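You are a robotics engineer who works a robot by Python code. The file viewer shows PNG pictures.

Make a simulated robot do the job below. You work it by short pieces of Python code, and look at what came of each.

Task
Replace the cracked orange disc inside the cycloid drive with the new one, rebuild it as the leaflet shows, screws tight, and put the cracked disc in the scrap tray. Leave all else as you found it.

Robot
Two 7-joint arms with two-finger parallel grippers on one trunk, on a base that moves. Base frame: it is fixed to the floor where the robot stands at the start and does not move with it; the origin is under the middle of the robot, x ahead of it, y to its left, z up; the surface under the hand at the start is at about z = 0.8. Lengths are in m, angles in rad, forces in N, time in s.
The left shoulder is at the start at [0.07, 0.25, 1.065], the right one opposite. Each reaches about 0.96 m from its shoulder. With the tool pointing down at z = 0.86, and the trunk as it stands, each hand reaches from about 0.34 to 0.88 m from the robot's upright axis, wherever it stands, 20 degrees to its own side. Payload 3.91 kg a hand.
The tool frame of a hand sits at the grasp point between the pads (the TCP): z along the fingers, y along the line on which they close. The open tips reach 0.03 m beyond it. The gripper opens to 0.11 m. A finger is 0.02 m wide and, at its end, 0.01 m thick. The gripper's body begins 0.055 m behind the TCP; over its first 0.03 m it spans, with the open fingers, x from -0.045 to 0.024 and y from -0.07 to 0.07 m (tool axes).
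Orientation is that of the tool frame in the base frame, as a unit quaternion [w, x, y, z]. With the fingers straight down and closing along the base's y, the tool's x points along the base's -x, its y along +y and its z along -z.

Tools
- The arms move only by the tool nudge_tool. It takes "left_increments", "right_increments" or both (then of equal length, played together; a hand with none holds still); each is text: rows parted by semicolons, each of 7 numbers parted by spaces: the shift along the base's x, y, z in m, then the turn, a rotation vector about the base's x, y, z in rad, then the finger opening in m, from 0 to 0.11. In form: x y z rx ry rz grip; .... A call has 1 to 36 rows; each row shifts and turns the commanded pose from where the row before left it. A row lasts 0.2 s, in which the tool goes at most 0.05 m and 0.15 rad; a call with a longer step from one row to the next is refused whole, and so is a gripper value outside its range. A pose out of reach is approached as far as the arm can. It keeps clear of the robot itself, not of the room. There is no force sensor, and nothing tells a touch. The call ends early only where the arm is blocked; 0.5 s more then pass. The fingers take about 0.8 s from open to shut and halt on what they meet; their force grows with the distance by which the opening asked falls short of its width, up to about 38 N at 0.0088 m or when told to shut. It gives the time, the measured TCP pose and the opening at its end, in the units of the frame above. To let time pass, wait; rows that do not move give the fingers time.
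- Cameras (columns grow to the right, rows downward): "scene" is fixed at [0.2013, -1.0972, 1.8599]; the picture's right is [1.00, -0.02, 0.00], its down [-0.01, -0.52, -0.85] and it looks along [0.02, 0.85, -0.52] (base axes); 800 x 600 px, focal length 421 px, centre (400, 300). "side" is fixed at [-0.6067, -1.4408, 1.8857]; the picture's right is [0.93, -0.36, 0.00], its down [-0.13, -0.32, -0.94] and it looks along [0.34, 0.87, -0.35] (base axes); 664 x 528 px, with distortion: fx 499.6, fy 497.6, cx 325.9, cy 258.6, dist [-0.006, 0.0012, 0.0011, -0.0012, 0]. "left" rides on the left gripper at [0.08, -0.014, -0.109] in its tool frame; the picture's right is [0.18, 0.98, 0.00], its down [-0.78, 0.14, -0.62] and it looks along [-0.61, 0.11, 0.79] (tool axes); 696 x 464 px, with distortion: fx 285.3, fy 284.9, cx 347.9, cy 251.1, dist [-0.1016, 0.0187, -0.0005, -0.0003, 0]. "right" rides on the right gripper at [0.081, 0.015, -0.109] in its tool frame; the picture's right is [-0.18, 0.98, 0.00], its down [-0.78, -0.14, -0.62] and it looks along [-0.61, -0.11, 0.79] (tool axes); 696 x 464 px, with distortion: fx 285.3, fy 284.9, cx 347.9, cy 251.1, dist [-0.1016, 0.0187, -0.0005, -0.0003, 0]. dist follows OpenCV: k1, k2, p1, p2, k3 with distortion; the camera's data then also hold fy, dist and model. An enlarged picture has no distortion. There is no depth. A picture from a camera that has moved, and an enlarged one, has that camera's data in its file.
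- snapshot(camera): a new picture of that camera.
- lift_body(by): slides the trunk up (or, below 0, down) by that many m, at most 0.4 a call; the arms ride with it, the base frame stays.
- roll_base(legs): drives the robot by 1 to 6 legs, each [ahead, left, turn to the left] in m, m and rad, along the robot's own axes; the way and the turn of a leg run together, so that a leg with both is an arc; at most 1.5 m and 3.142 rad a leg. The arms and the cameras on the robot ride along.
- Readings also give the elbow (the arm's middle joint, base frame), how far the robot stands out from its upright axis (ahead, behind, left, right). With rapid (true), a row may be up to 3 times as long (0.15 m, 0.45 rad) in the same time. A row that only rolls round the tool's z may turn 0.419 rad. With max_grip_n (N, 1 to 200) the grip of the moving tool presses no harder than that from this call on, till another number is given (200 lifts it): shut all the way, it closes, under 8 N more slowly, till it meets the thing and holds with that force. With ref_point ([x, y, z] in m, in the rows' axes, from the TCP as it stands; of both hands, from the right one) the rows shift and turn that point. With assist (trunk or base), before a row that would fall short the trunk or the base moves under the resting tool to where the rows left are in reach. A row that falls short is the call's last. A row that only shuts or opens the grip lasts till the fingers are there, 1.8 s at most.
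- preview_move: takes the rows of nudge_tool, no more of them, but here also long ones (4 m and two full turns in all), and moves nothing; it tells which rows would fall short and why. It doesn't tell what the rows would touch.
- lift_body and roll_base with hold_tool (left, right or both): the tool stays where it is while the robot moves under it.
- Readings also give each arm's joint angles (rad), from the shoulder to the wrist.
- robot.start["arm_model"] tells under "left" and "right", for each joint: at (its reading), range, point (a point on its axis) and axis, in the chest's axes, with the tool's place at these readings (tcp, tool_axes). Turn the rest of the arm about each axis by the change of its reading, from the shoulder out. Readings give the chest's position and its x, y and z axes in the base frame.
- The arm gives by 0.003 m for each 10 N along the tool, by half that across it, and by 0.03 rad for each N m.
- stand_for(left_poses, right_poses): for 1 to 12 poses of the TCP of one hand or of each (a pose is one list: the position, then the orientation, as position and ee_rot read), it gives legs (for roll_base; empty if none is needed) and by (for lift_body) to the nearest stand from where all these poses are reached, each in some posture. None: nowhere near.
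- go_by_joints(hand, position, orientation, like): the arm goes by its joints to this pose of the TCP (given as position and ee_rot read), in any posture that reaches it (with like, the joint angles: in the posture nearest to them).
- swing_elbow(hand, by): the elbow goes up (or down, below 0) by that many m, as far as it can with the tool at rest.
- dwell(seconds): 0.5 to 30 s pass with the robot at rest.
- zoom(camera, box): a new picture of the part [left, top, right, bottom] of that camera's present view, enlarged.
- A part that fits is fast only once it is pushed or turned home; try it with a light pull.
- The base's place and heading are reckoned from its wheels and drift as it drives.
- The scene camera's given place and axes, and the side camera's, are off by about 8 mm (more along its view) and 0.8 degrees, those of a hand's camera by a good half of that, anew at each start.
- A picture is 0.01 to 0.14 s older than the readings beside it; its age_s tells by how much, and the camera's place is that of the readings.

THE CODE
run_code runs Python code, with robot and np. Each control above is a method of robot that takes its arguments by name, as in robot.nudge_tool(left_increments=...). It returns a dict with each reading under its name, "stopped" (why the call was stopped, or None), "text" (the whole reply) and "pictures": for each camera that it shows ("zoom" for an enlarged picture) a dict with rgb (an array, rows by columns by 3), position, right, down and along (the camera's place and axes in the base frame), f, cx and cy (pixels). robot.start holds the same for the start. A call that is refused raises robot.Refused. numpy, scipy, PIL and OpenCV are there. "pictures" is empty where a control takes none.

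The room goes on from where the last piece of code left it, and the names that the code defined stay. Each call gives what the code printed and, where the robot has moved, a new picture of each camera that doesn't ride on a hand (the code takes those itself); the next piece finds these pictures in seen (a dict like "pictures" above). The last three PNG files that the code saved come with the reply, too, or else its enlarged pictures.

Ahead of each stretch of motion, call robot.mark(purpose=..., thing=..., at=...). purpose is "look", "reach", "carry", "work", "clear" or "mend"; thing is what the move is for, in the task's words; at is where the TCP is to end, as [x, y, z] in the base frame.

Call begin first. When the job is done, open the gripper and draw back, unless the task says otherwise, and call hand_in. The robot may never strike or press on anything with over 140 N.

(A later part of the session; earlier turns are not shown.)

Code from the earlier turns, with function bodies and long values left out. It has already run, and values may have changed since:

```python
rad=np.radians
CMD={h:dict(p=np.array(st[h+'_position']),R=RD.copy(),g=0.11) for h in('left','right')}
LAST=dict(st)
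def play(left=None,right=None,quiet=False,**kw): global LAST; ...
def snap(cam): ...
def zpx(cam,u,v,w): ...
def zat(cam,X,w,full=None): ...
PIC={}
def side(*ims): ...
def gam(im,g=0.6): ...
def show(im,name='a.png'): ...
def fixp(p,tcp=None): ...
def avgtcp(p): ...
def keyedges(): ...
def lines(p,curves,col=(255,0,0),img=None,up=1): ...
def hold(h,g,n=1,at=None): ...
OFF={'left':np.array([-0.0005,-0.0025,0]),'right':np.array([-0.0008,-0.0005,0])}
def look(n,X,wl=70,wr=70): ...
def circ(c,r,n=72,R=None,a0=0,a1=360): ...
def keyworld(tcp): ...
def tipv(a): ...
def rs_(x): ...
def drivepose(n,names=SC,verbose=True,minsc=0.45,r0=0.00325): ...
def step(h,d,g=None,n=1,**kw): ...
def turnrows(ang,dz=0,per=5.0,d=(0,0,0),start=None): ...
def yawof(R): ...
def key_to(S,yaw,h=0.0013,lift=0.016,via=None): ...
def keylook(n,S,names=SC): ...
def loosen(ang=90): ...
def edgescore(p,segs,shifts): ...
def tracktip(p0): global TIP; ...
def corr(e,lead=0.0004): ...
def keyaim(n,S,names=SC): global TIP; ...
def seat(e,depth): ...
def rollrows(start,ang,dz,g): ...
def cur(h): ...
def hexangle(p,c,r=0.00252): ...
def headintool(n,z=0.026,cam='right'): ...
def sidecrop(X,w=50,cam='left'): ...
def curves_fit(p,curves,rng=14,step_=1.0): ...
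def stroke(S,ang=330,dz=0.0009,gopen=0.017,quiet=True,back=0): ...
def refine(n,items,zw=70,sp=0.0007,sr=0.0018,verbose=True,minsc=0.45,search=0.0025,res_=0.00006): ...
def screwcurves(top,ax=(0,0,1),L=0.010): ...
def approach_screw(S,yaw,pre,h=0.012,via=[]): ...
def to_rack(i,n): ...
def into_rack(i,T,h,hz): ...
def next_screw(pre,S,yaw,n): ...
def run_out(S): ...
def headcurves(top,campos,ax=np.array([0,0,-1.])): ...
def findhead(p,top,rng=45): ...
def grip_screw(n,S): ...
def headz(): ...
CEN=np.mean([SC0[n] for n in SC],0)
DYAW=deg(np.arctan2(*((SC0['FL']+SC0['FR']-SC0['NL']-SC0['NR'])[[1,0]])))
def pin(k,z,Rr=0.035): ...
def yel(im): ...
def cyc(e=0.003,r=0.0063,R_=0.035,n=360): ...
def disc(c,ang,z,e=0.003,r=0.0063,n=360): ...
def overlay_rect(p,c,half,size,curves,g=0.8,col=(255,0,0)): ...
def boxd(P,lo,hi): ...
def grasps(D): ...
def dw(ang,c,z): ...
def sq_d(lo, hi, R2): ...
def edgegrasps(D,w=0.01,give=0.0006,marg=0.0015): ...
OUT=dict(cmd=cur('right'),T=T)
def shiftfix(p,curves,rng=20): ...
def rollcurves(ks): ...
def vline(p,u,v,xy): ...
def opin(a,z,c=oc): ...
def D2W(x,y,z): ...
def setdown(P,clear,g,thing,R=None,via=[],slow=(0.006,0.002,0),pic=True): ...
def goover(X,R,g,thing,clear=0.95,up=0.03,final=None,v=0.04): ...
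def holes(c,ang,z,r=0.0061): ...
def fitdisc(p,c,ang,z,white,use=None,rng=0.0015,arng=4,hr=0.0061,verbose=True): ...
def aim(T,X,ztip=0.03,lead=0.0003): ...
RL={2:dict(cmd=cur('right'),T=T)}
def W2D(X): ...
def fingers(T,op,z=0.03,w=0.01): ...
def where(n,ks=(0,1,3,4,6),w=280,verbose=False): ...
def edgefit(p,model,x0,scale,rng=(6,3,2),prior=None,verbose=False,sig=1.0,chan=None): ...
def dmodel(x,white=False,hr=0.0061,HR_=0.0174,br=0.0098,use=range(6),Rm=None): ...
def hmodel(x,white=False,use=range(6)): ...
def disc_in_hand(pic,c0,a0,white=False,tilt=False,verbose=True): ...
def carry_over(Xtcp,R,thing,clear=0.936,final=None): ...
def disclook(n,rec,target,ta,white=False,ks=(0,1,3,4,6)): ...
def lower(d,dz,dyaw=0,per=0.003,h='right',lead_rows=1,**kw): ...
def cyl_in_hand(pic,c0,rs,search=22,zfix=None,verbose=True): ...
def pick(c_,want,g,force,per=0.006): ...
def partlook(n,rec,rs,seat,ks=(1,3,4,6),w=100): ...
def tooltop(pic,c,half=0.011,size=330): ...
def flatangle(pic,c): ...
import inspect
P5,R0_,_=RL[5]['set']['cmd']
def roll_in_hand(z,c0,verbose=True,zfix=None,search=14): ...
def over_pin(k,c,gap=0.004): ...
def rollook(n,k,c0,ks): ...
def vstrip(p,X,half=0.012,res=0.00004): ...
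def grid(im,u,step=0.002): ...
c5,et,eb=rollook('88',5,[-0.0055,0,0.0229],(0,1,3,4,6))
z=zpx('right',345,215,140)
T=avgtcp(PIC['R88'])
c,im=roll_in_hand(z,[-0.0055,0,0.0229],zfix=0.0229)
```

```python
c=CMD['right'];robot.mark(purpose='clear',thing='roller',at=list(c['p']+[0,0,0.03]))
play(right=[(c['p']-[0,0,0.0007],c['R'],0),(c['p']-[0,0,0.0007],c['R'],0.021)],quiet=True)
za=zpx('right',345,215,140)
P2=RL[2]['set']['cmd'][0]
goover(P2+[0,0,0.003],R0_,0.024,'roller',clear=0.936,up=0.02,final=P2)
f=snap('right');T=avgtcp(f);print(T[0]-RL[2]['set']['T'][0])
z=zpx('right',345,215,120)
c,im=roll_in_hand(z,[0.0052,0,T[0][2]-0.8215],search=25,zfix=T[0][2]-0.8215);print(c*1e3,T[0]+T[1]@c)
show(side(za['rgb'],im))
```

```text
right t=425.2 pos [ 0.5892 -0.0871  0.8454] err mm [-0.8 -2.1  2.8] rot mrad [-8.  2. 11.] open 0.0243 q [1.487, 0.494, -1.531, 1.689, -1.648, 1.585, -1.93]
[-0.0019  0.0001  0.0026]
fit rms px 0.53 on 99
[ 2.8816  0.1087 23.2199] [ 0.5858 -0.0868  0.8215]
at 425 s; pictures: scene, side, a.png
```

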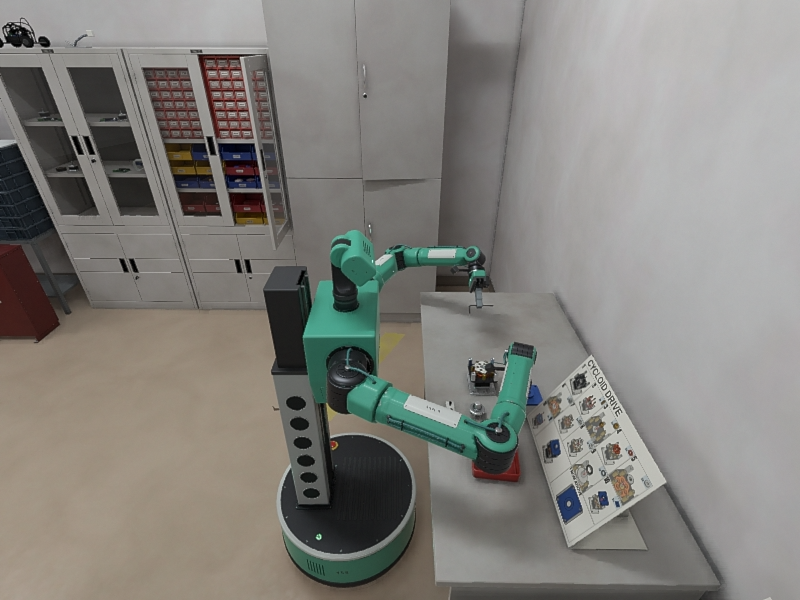

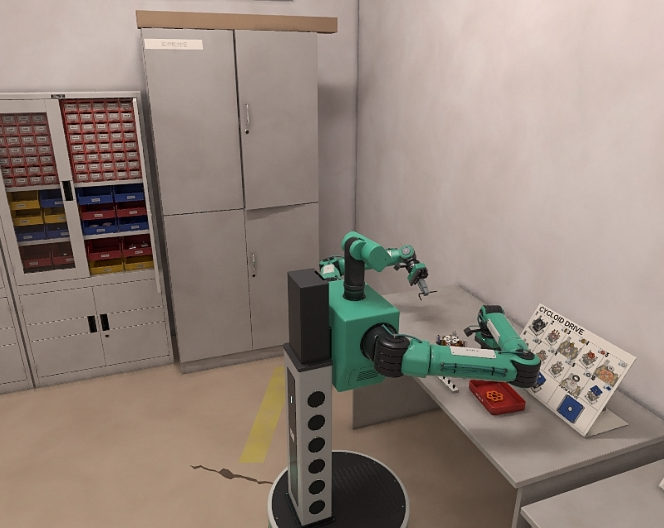

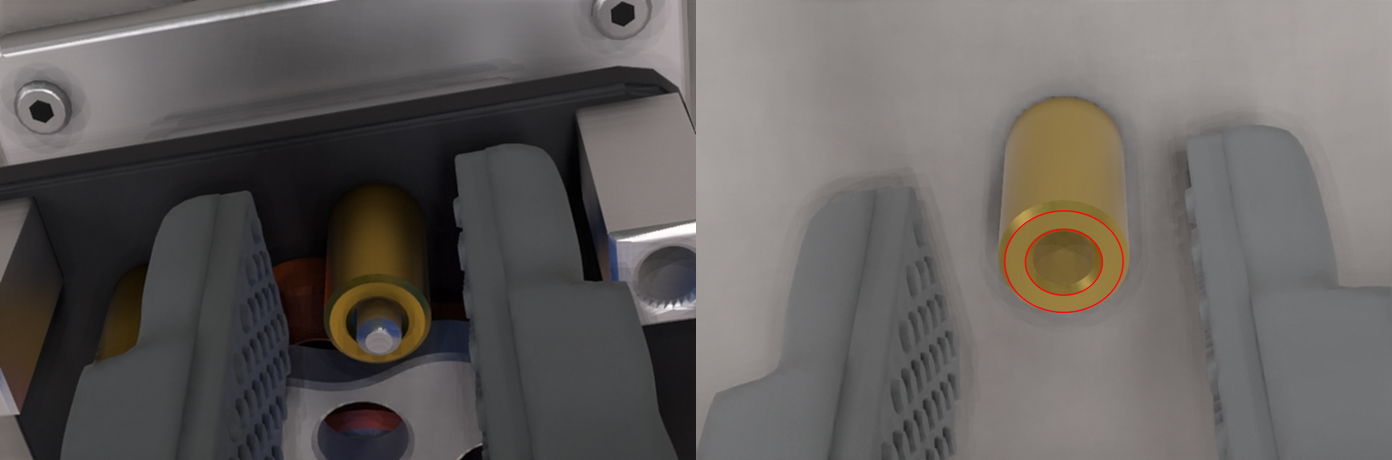

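```python
want=np.array([0.0055,0,0.0222]);d=T[1]@(c-want);tgt=CMD['right']['p']+d
robot.mark(purpose='reach',thing='roller',at=list(tgt))
play(right=[(tgt,R0_,0.024),(tgt,R0_,0.024),(tgt,R0_,0)],max_grip_n=15)
T=avgtcp(snap('right'));z=zpx('right',345,215,120)
c2,im=roll_in_hand(z,want,zfix=T[0][2]-0.8215);print(c2*1e3,LAST['right_opening'])
assert 0.009<LAST['right_opening']<0.012 and 0.0046<c2[0]<0.0072
X=over_pin(2,c2)
carry_over(X,R0_,'roller',clear=0.94,final=X-[0,0,0.0285])
def rollook(n,k,c0,ks):
    try: T,_=where(n,ks,w=140)
    except ValueError: T=avgtcp(PIC['R'+n]);print('no refine')
    z=zpx('right',345,215,110);c,im=roll_in_hand(z,c0,verbose=False,search=10,zfix=c0[2])
    top=T[0]+T[1]@c;bot=top+T[1]@[0,0,0.021]
    print('in hand',np.round(c*1e3,2),'top-seat',np.round((top-pin(k,0.879))*1e3,2),'bottom-pin tip',np.round((bot-pin(k,0.8825))*1e3,2))
    L=zat('left',pin(k,0.885),60,fixp(PIC['L'+n]));PIC['L'+n+'p']=L;PIC['R'+n+'p']=z
    a,s1,u=vstrip(fixp(L),pin(k,0.8825));b,s2,u=vstrip(fixp(z,T),pin(k,0.875));print(s1,s2)
    show(side(grid(gam(a),u),grid(gam(b),u),im[:,100:600]));return c,top-pin(k,0.879),bot-pin(k,0.8825)
c2,et,eb=rollook('89',2,c2,(0,1,3,4,5,6))
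```

```text
right t=427.0 pos [ 0.591  -0.0855  0.8441] err mm [-1.6 -0.6  2.5] rot mrad [-4. -4.  9.] open 0.0108 q [1.485, 0.494, -1.531, 1.684, -1.653, 1.578, -1.936]
fit rms px 0.66 on 102
[ 5.4744 -0.0728 22.9071] 0.0108
right t=430.0 pos [0.5489 0.0451 0.9298] err mm [-0.6 -1.5  1.9] rot mrad [-6.  0.  9.] open 0.0108 q [1.607, 0.213, -1.475, 1.616, -1.534, 1.676, -1.716]
tip centre in drive [ 38.81   8.65 900.03] yaw 0.58 vs cmd [-0.37 -1.23  2.15] [-6.9  0.3 10.1]
in hand [ 5.45 -0.06 22.91] top-seat [-0.74  0.81 28.13] bottom-pin tip [-0.74  0.67  3.63]
[-0.9596 -0.2815  0.    ] [-0.2282 -0.9736  0.    ]
at 430 s; pictures: scene, side, a.png
```

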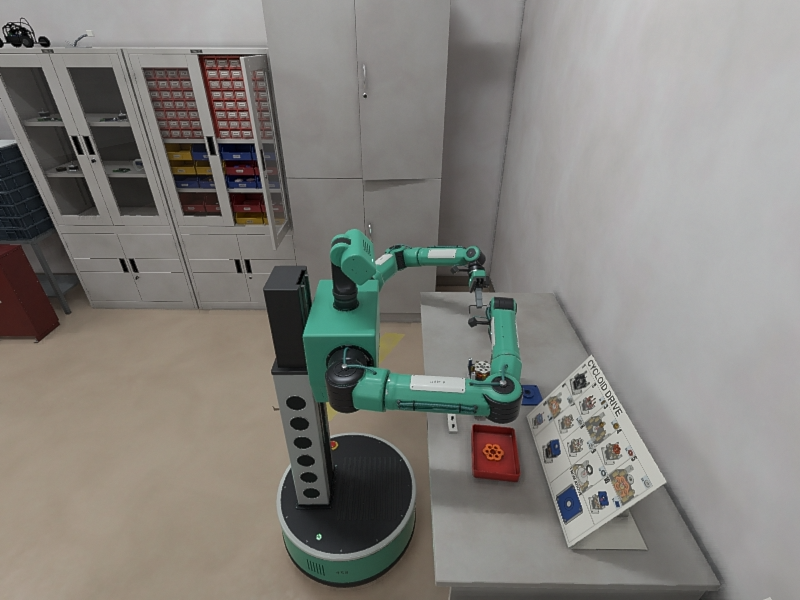

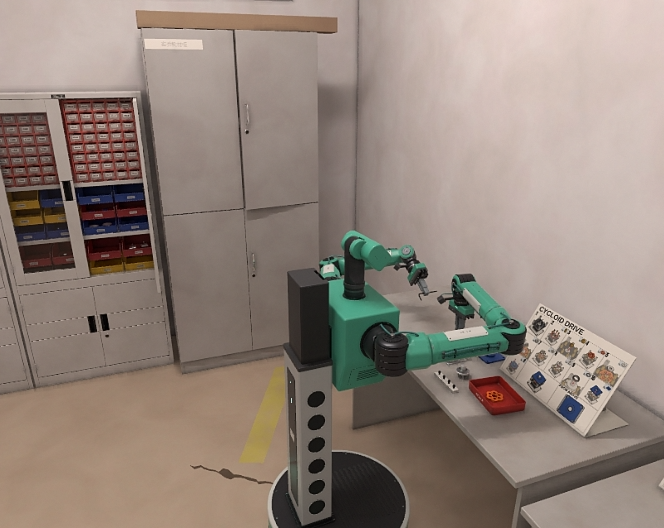

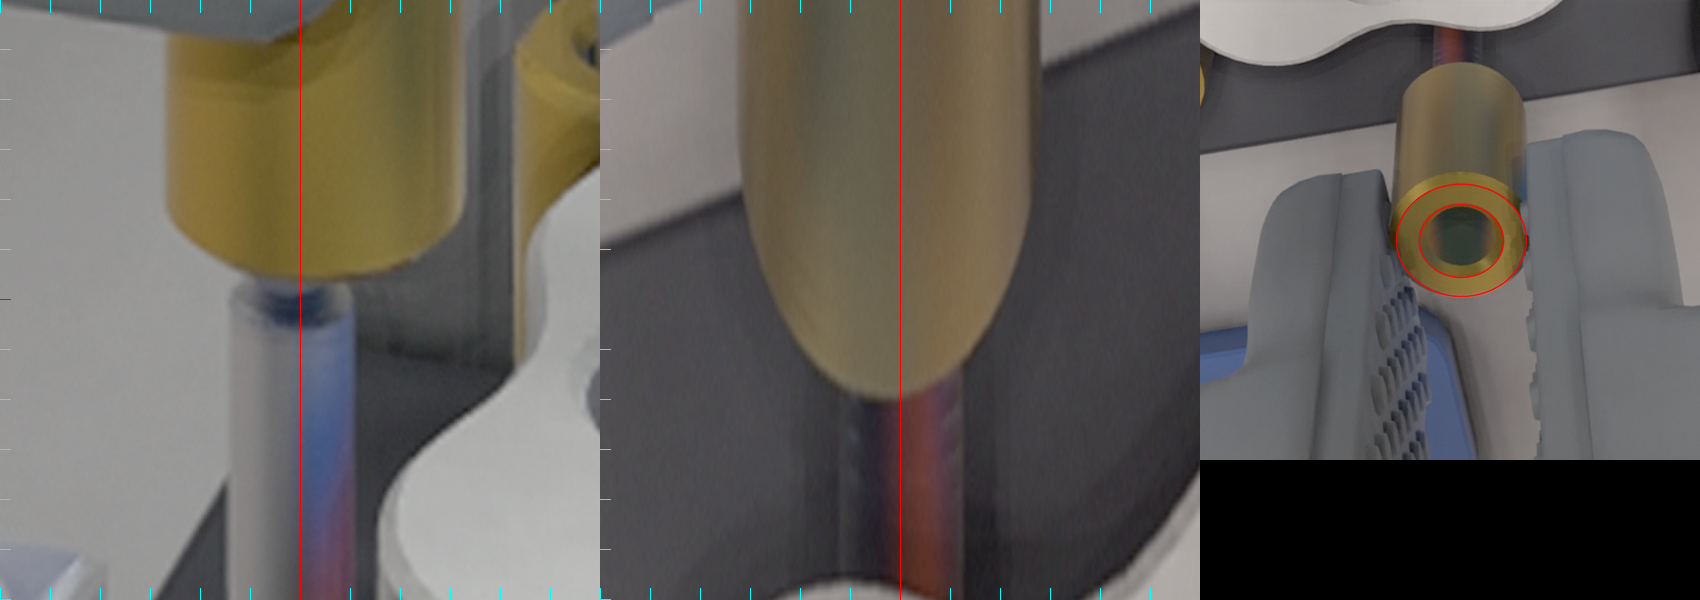

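```python
robot.mark(purpose='carry',thing='roller',at=list(CMD['right']['p']+[0.0011,-0.0008,-0.028]))
lower([0.0011,-0.0008],0.0095,lead_rows=2)
c2,et,eb=rollook('90',2,c2,(0,1,3,4,5,6));print(LAST['right_position'],CMD['right']['p'])
```

```text
tip centre in drive [ 40.75   7.92 890.83] yaw 0.59 vs cmd [ 0.56 -1.22  2.45] [-6.6  3.9 10.4]
in hand [ 5.43 -0.07 22.91] top-seat [ 1.23  0.02 18.95] bottom-pin tip [ 1.15 -0.12 -5.55]
[-0.9594 -0.2819  0.    ] [-0.2245 -0.9745  0.    ]
[0.5505, 0.045, 0.921] [0.5506 0.0458 0.9184]
at 431 s; pictures: scene, side, a.png
```

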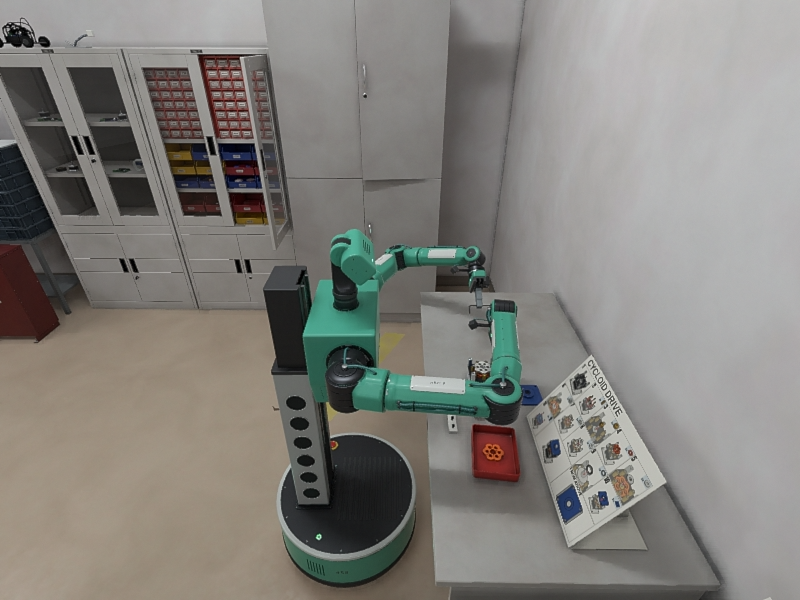

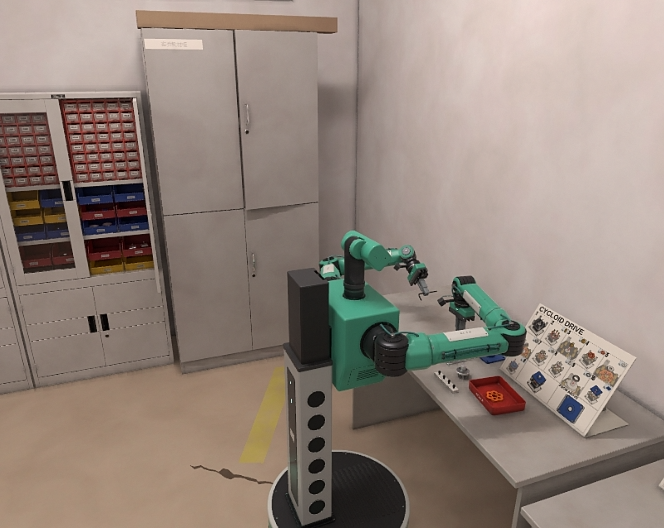

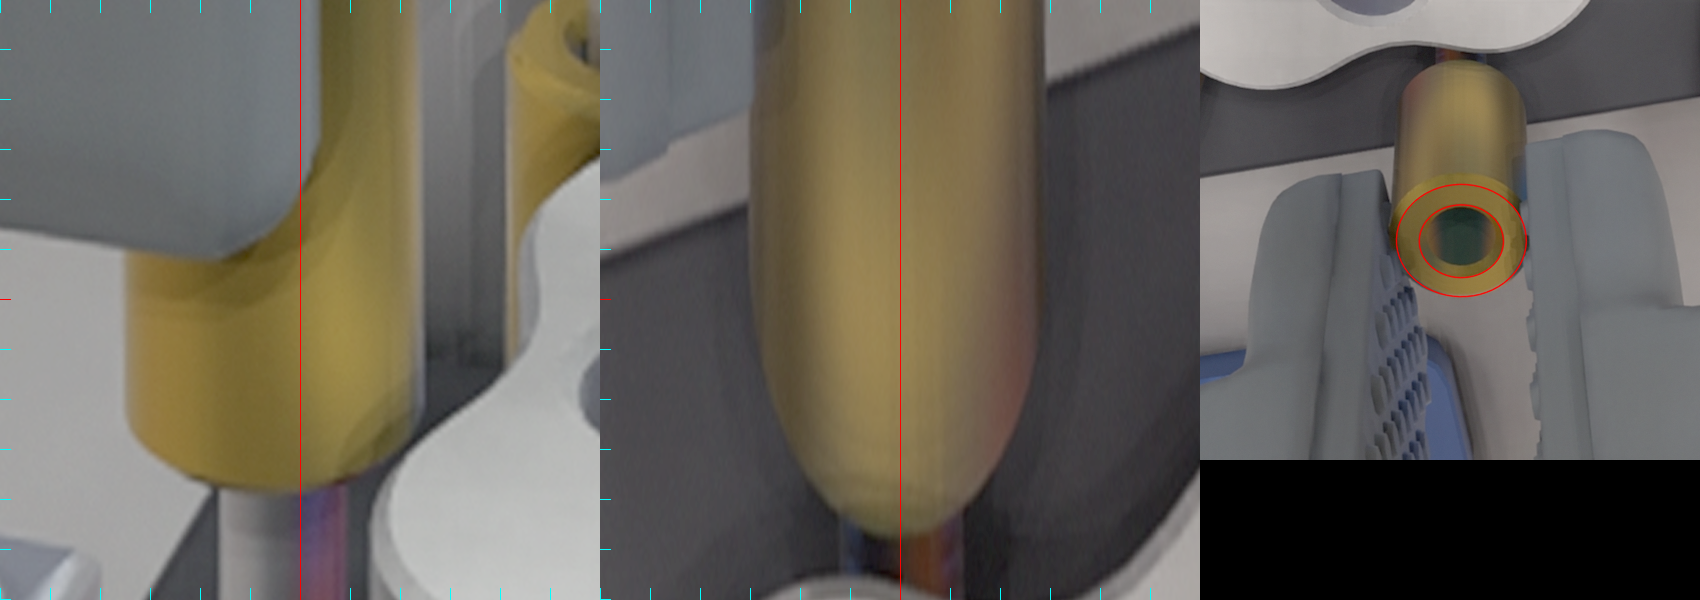

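```python
lower([-0.0003,0],0.0181,per=0.0036,lead_rows=0)
print(LAST['right_position'],CMD['right']['p'],LAST['right_opening'])
f=snap('right');z=zpx('right',345,205,140);T=avgtcp(f);c,im=roll_in_hand(z,c2,zfix=0.0229);print(c*1e3,(T[0]+T[1]@c-pin(2,0.879))*1e3)
show(side(gam(zat('left',pin(2,0.88),80,fixp(snap('left')))['rgb'])[:,50:650],im[:,50:650]))
print({k:(v if k in('cmd','T','c3') else type(v)) for k,v in OUT.items()});print(OUT['set']['cmd'],OUT['set']['T'])
```

```text
[0.5501, 0.0444, 0.9015] [0.5503 0.0458 0.9003] 0.0108
fit rms px 0.59 on 110
[ 5.5692 -0.1058 22.9   ] [0.0029 0.291  0.1942]
{'cmd': (array([0.5081, 0.0388, 0.9245]), array([[ 0.0288,  0.9996, -0.    ],
       [ 0.9996, -0.0288, -0.    ],
       [-0.    , -0.    , -1.    ]]), 0.0), 'T': (array([0.5096, 0.0373, 0.9265]), array([[ 0.0213,  0.9998,  0.002 ],
       [ 0.9998, -0.0213, -0.0023],
       [-0.0022,  0.0021, -1.    ]])), 'set': <class 'dict'>}
(array([ 0.47  , -0.1   ,  0.8655]), array([[ 0.0288,  0.9996, -0.    ],
       [ 0.9996, -0.0288, -0.    ],
       [-0.    , -0.    , -1.    ]]), 0.0) (array([ 0.4708, -0.1014,  0.868 ]), array([[ 0.0217,  0.9998, -0.0032],
       [ 0.9998, -0.0217, -0.0027],
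       [-0.0028, -0.0032, -1.    ]]))
at 433 s; pictures: scene, side, a.png
```

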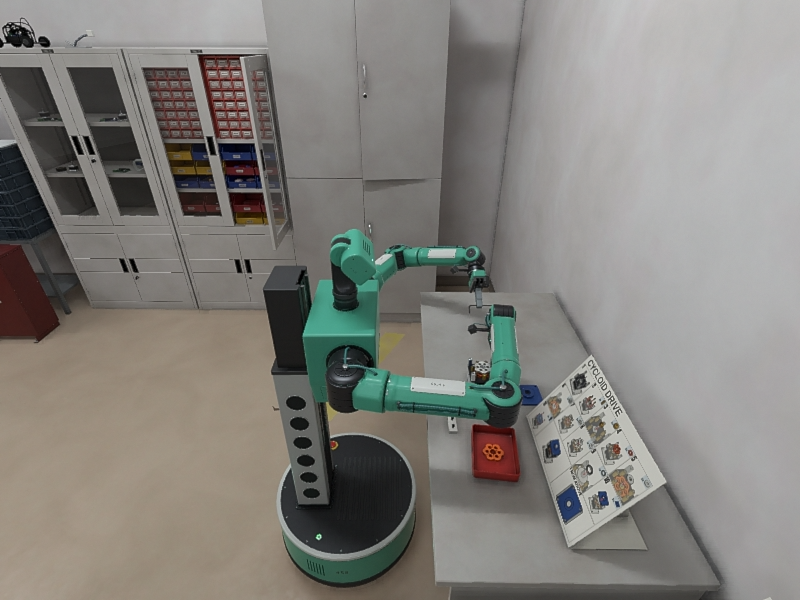

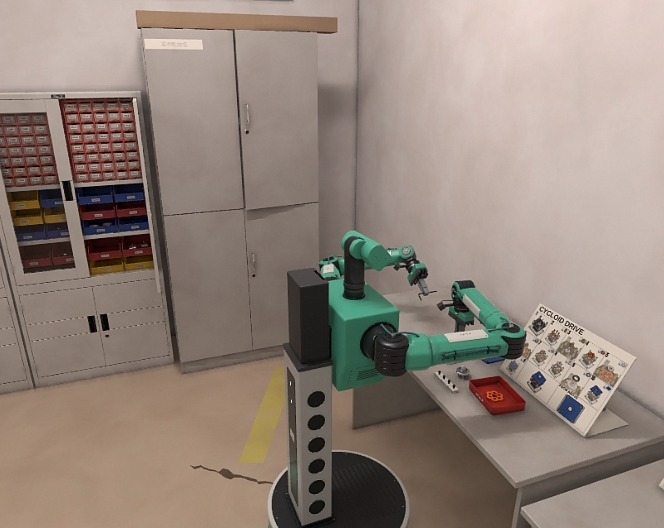

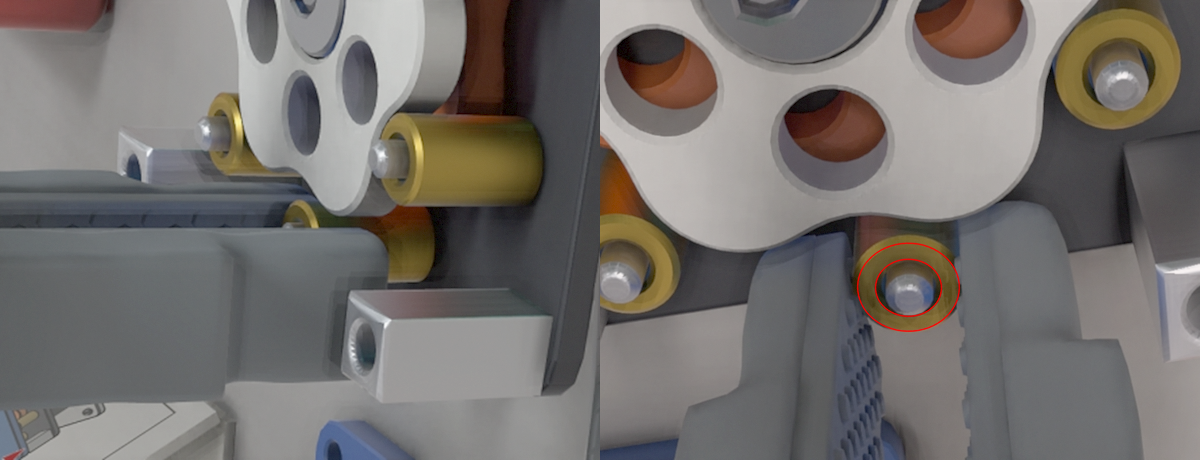

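```python
c=CMD['right'];robot.mark(purpose='clear',thing='roller',at=list(c['p']+[0,0,0.03]))
play(right=[(c['p'],c['R'],0.021)],quiet=True)
PO,RO,_=OUT['set']['cmd']
goover(PO+[0,0,0.003],RO,0.034,'output',clear=0.936,up=0.02,final=PO)
f=snap('right');T=avgtcp(f);print(T[0]-OUT['set']['T'][0])
z=zpx('right',345,200,200);PIC['R91']=f;PIC['R91z']=z
PIC['L91']=fl=snap('left');PIC['L91z']=zat('left',D2W(0,0,0.875),130,fixp(fl));PIC['L91o']=zat('left',[0.47,-0.10,0.82],70,fixp(fl))
show(np.vstack([side(z['rgb'],OUT['set']['pic']['rgb']),side(gam(PIC['L91z']['rgb']),gam(PIC['L91o']['rgb']))]))
```

```text
right t=437.6 pos [ 0.4717 -0.1014  0.8711] err mm [ 1.7 -1.4  2.6] rot mrad [-3.  0. 12.] open 0.0335 q [1.555, 0.623, -1.557, 2.082, -1.583, 1.583, -0.093]
[-0.0003  0.0005  0.0038]
at 438 s; pictures: scene, side, a.png
```

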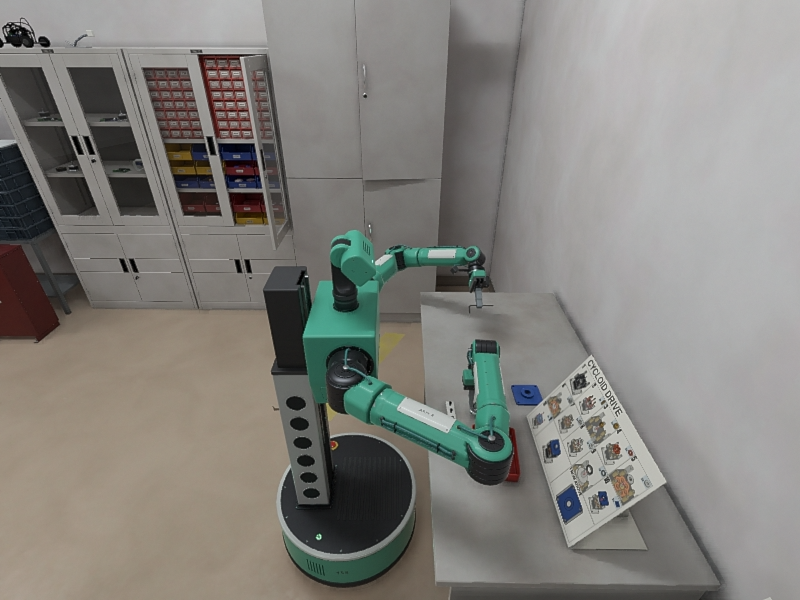

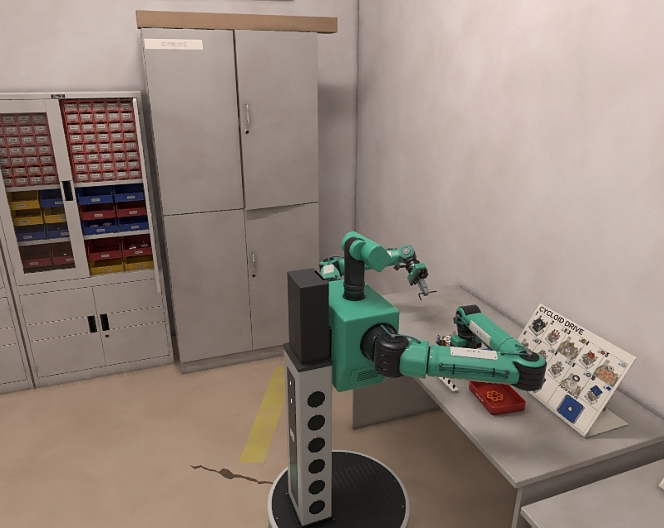

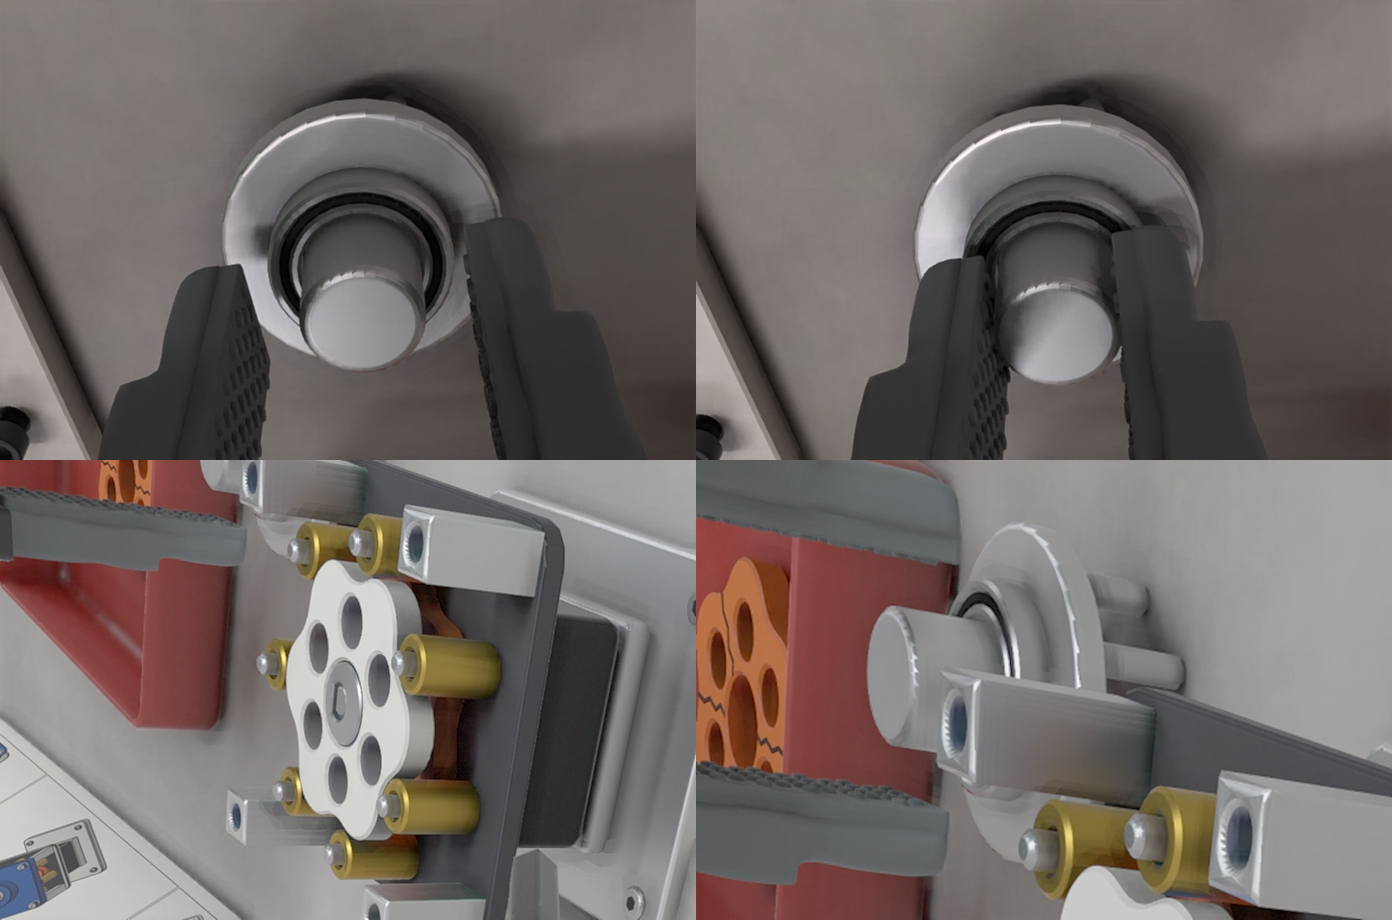

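```python
z=zpx('right',345,215,130)
zt=T[0][2]-0.8492
rsO=[(0.009,0,0,360),(0.010,0.001,100,260)]
c,im=cyl_in_hand(z,[0,0,zt],[(0.009,0,0,360)],search=22,zfix=zt);print(c*1e3,T[0]+T[1]@c)
def outmodel(top,a):
    top=np.array(top);cs=[circ(top,0.009,50)]
    for k in range(6):
        q=top+0.0175*np.array([np.cos(rad(a+60*k)),np.sin(rad(a+60*k)),0])-[0,0,0.0473]
        cs.append(circ(q,0.0025,16))
    return cs
top=T[0]+T[1]@c
show(side(im,lines(fixp(PIC['L91o']),outmodel(top,DYAW))))
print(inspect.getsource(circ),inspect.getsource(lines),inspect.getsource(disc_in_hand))
```

```text
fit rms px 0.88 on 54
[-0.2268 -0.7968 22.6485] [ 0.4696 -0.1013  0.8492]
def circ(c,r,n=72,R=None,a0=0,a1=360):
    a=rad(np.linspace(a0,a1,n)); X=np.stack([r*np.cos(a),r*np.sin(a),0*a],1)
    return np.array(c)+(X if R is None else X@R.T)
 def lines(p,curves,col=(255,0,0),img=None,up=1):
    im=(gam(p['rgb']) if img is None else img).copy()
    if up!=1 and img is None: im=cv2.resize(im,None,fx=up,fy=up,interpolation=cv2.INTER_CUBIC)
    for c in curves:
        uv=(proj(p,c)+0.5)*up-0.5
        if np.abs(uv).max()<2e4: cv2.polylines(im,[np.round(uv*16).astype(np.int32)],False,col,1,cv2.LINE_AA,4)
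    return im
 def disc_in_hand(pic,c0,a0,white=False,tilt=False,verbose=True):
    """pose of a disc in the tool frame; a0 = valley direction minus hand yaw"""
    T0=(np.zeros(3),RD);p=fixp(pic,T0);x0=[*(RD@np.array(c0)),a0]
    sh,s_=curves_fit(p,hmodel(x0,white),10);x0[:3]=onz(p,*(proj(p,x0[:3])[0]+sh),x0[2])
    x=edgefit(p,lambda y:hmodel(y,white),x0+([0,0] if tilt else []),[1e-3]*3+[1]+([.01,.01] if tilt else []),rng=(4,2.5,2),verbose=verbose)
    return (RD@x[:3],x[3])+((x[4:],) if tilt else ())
at 438 s; pictures: a.png
```

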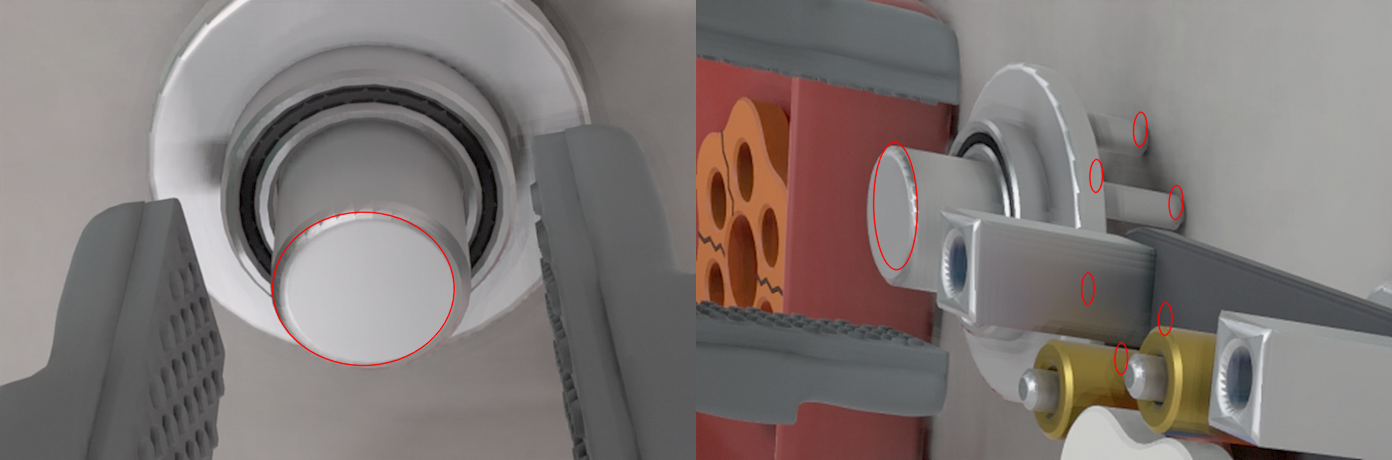

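```python
rsO=[(0.0085,0,0,360),(0.010,0.0015,-70,70)]
c,im=cyl_in_hand(z,[-0.0002,-0.0002,zt],[(0.0085,0,0,360)],search=5,zfix=zt);print(c*1e3,T[0]+T[1]@c)
assert np.abs(c[:2]).max()<0.0012
want=np.array([0,0,0.019]);d=T[1]@(c-want);tgt=CMD['right']['p']+d
robot.mark(purpose='reach',thing='output',at=list(tgt))
play(right=[(tgt,RO,0.034),(tgt,RO,0.034),(tgt,RO,0)],max_grip_n=25)
T=avgtcp(snap('right'));z=zpx('right',345,215,130)
cO,im2=cyl_in_hand(z,want,[(0.0085,0,0,360)],search=12,zfix=T[0][2]-0.8492);print(cO*1e3,LAST['right_opening'])
assert 0.017<LAST['right_opening']<0.0205
top=D2W(0,0,0.8788+0.005+0.0483)
X=top-OUT['T'][1]@np.array([cO[0],0,cO[2]])-OFF['right'];print(X)
carry_over(X,RO,'output',clear=0.966,final=X-[0,0,0.024])
T,_=where('92',(0,1,2,3,4,5,6),w=200)
z=zpx('right',345,215,130);cO,im2=cyl_in_hand(z,cO,[(0.0085,0,0,360)],search=8,zfix=cO[2]);print(cO*1e3)
top=T[0]+T[1]@cO;print('top-seat',(top-D2W(0,0,0.908))*1e3)
L=PIC['L92p']=zat('left',D2W(0,0,0.888),100,fixp(PIC['L92']))
show(side(lines(fixp(L),outmodel(top,DYAW)),gam(PIC['R92z']['rgb'])))
```

```text
fit rms px 0.36 on 60
[-0.558  -0.2772 22.6485] [ 0.4702 -0.1016  0.8492]
right t=439.2 pos [ 0.4707 -0.1024  0.8679] err mm [ 1.  -1.8  3. ] rot mrad [-1.  1. 12.] open 0.0187 q [1.548, 0.627, -1.559, 2.084, -1.588, 1.578, -0.098]
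fit rms px 0.36 on 56
[ 1.2946 -0.3056 19.1921] 0.0187
[0.5095 0.0385 0.9488]
right t=442.2 pos [0.5096 0.0373 0.9515] err mm [ 0.1 -1.2  2.7] rot mrad [-1.  1. 12.] open 0.0187 q [1.676, 0.251, -1.487, 1.742, -1.452, 1.66, -0.054]
tip centre in drive [ -0.77  -0.6  920.99] yaw -89.32 vs cmd [-0.12 -1.41  2.19] [-0.2  3.4 11.9]
fit rms px 0.27 on 50
[ 1.316  -0.2994 19.1921]
top-seat [-1.0311  0.7506 23.7979]
at 442 s; pictures: scene, side, a.png
```

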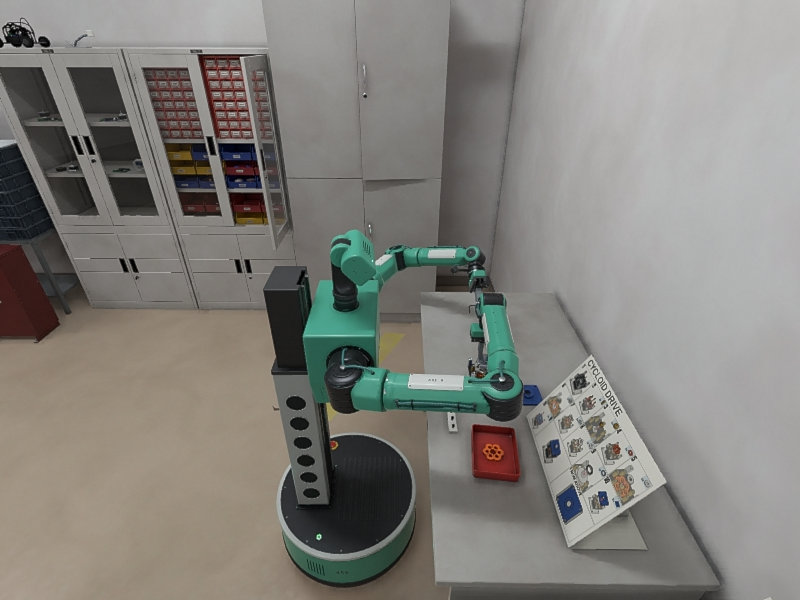

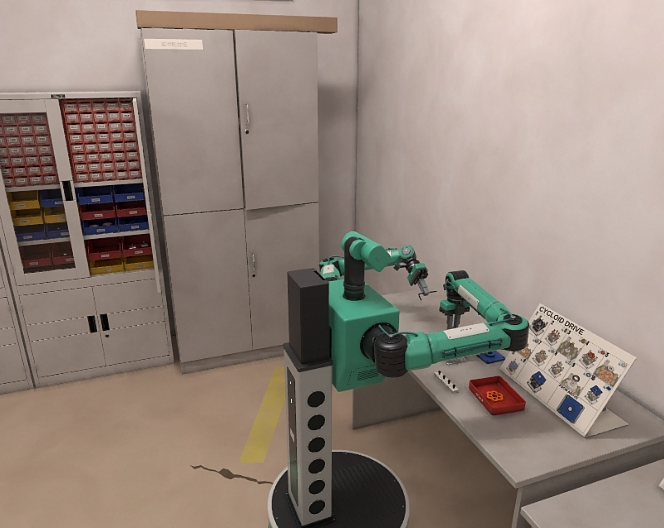

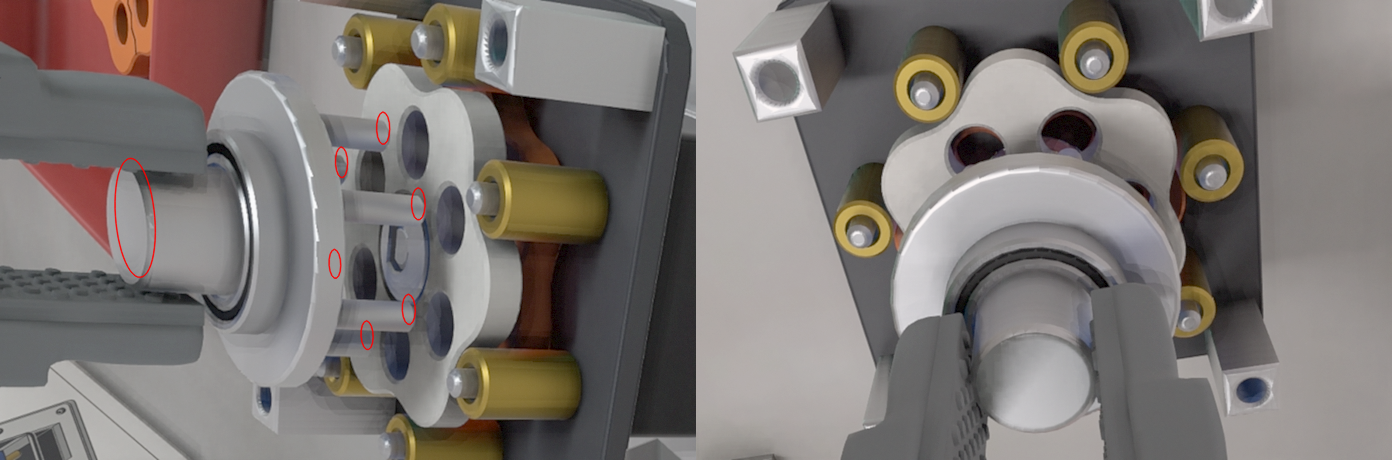

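```python
Lq,sh,s_=shiftfix(fixp(L),rollcurves((3,4,5,6)));print(sh,s_)
def sil(p,X,r,z0,z1,n=14):
    a=np.array(X)-p['position'];a[2]=0;D=np.linalg.norm(a);a/=D;s=np.cross(a,[0,0,1.])
    return [np.array([[X[0],X[1],z] for z in np.linspace(z0,z1,n)])+sg*r*s for sg in (1,-1)]
def outpins(p,y,ks,zt):
    cs=[]
    for k in ks:
        q=np.array([y[0],y[1],0])+0.0175*np.array([np.cos(rad(y[2]+60*k)),np.sin(rad(y[2]+60*k)),0])
        cs+=sil(p,q,0.0025,zt+0.002,zt+(0.010 if k in(1,2,3) else 0.006))
    return cs
zt=top[2]-0.0483
m=lambda y:outpins(Lq,y,(0,1,2,3),zt)
y0=np.array([top[0],top[1],DYAW])
for dy in (0,-0.001,0.001):
    y=edgefit(Lq,m,y0+[0.0003,dy,0],[1e-3,1e-3,1],rng=(5,3,2),verbose=True,prior=lambda y:[(y[1]-top[1]-dy)/0.0002])
    print((y[:2]-CEN[:2])*1e3,y[2]-DYAW)
show(lines(Lq,m(y)+rollcurves((3,4,5,6)),up=2))
```

```text
[-2.5  3.5] 0.4388925276853664
fit rms px 0.32 on 103
[-0.3076  0.8373] 0.3905197110064551
fit rms px 0.39 on 99
[-0.4029  1.5145] 0.5175890552349918
fit rms px 0.35 on 100
[-0.4202  1.7546] 0.613152099189171
at 442 s; pictures: a.png
```

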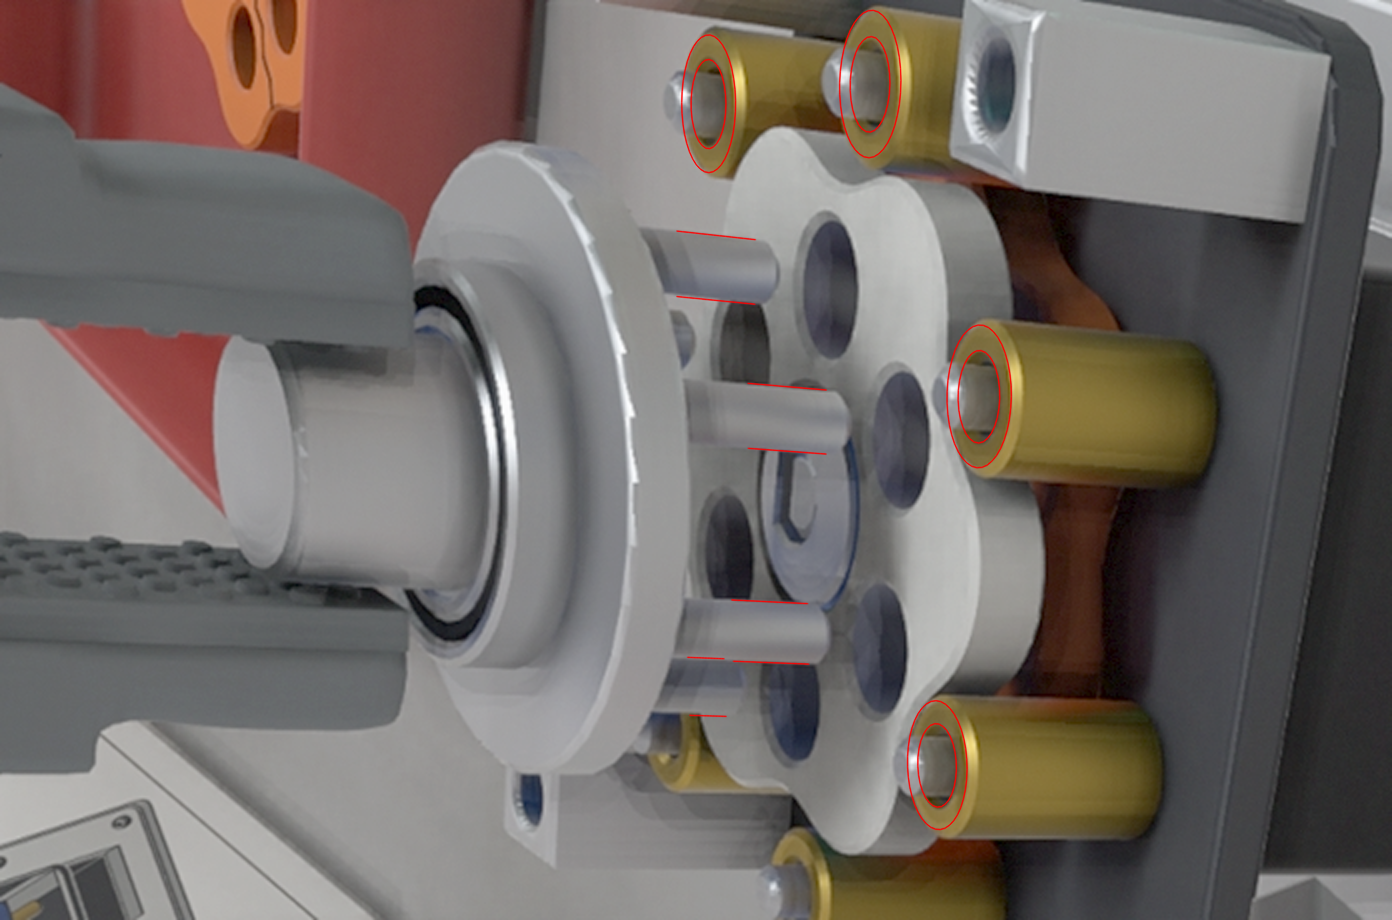

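```python
robot.mark(purpose='carry',thing='output',at=list(CMD['right']['p']+[0.0005,-0.0007,-0.0238]))
lower([0.0005,-0.0007],0.012,dyaw=-0.3,lead_rows=2)
def outlook(n):
    T,_=where(n,(0,1,2,3,4,5,6),w=200)
    z=zpx('right',345,215,130);c,im2=cyl_in_hand(z,cO,[(0.0085,0,0,360)],search=8,zfix=cO[2]);print(c*1e3)
    top=T[0]+T[1]@c;print('top-seat',(top-D2W(0,0,0.908))*1e3)
    L=PIC['L'+n+'p']=zat('left',D2W(0,0,0.888),100,fixp(PIC['L'+n]));Lq,sh,s_=shiftfix(fixp(L),rollcurves((3,4,5,6)))
    show(side(lines(Lq,[circ(top,0.0085,50)]),gam(PIC['R'+n+'z']['rgb'])));print(LAST['right_position'],CMD['right']['p']);return top-D2W(0,0,0.908)
e=outlook('93')
```

```text
tip centre in drive [  0.38  -2.26 908.92] yaw -89.85 vs cmd [ 0.58 -2.36  2.13] [-1.8  6.5  7.8]
fit rms px 0.29 on 52
[ 1.3236 -0.2988 19.1921]
top-seat [ 0.1257 -0.9157 11.7313]
[0.5104, 0.0367, 0.9386] [0.51   0.0378 0.9368]
at 444 s; pictures: scene, side, a.png
```

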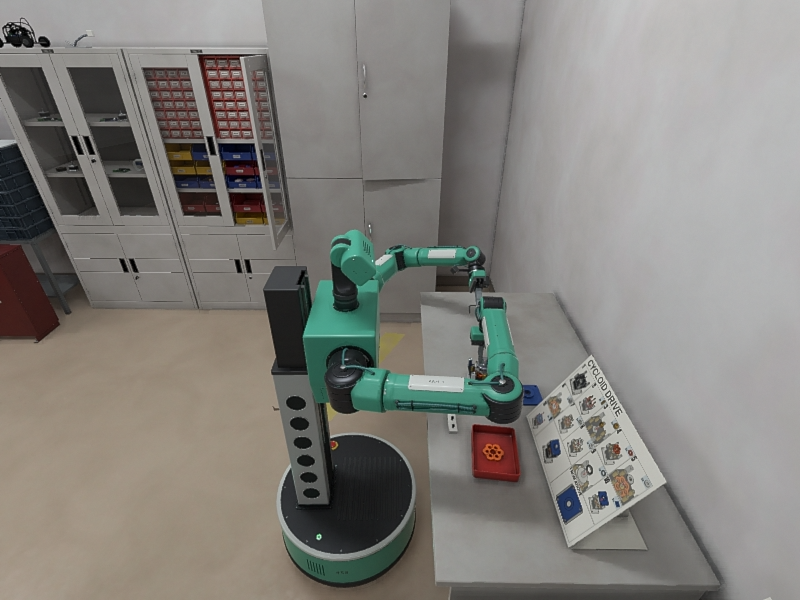

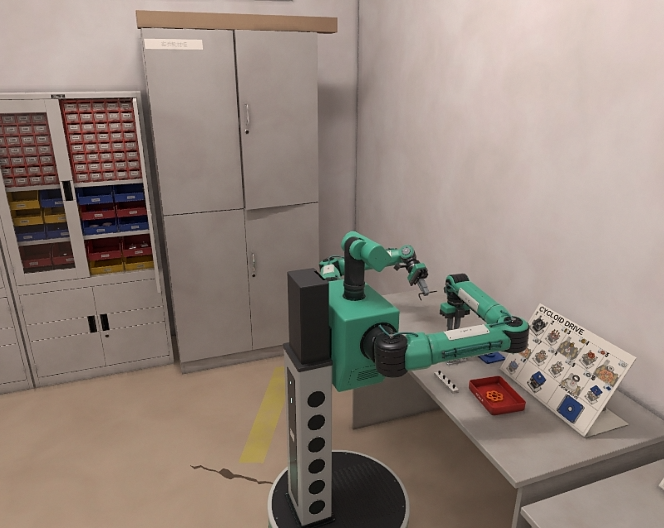

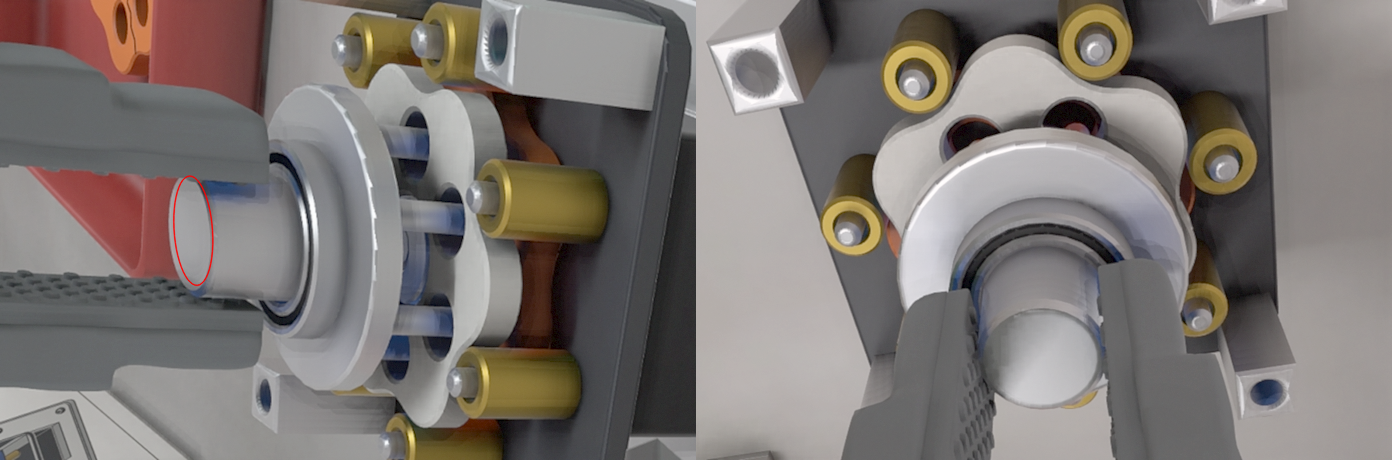

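```python
lower([0.0,0.0005],0.0112,per=0.0028)
e=outlook('94')
```

```text
tip centre in drive [  0.52  -1.01 897.94] yaw -89.77 vs cmd [ 0.74 -1.64  2.35] [-1.1  6.3  9.2]
fit rms px 0.25 on 49
[ 1.3377 -0.2947 19.1921]
top-seat [0.2952 0.3276 0.7491]
[0.5112, 0.0371, 0.9284] [0.51   0.0383 0.9256]
at 445 s; pictures: scene, side, a.png
```

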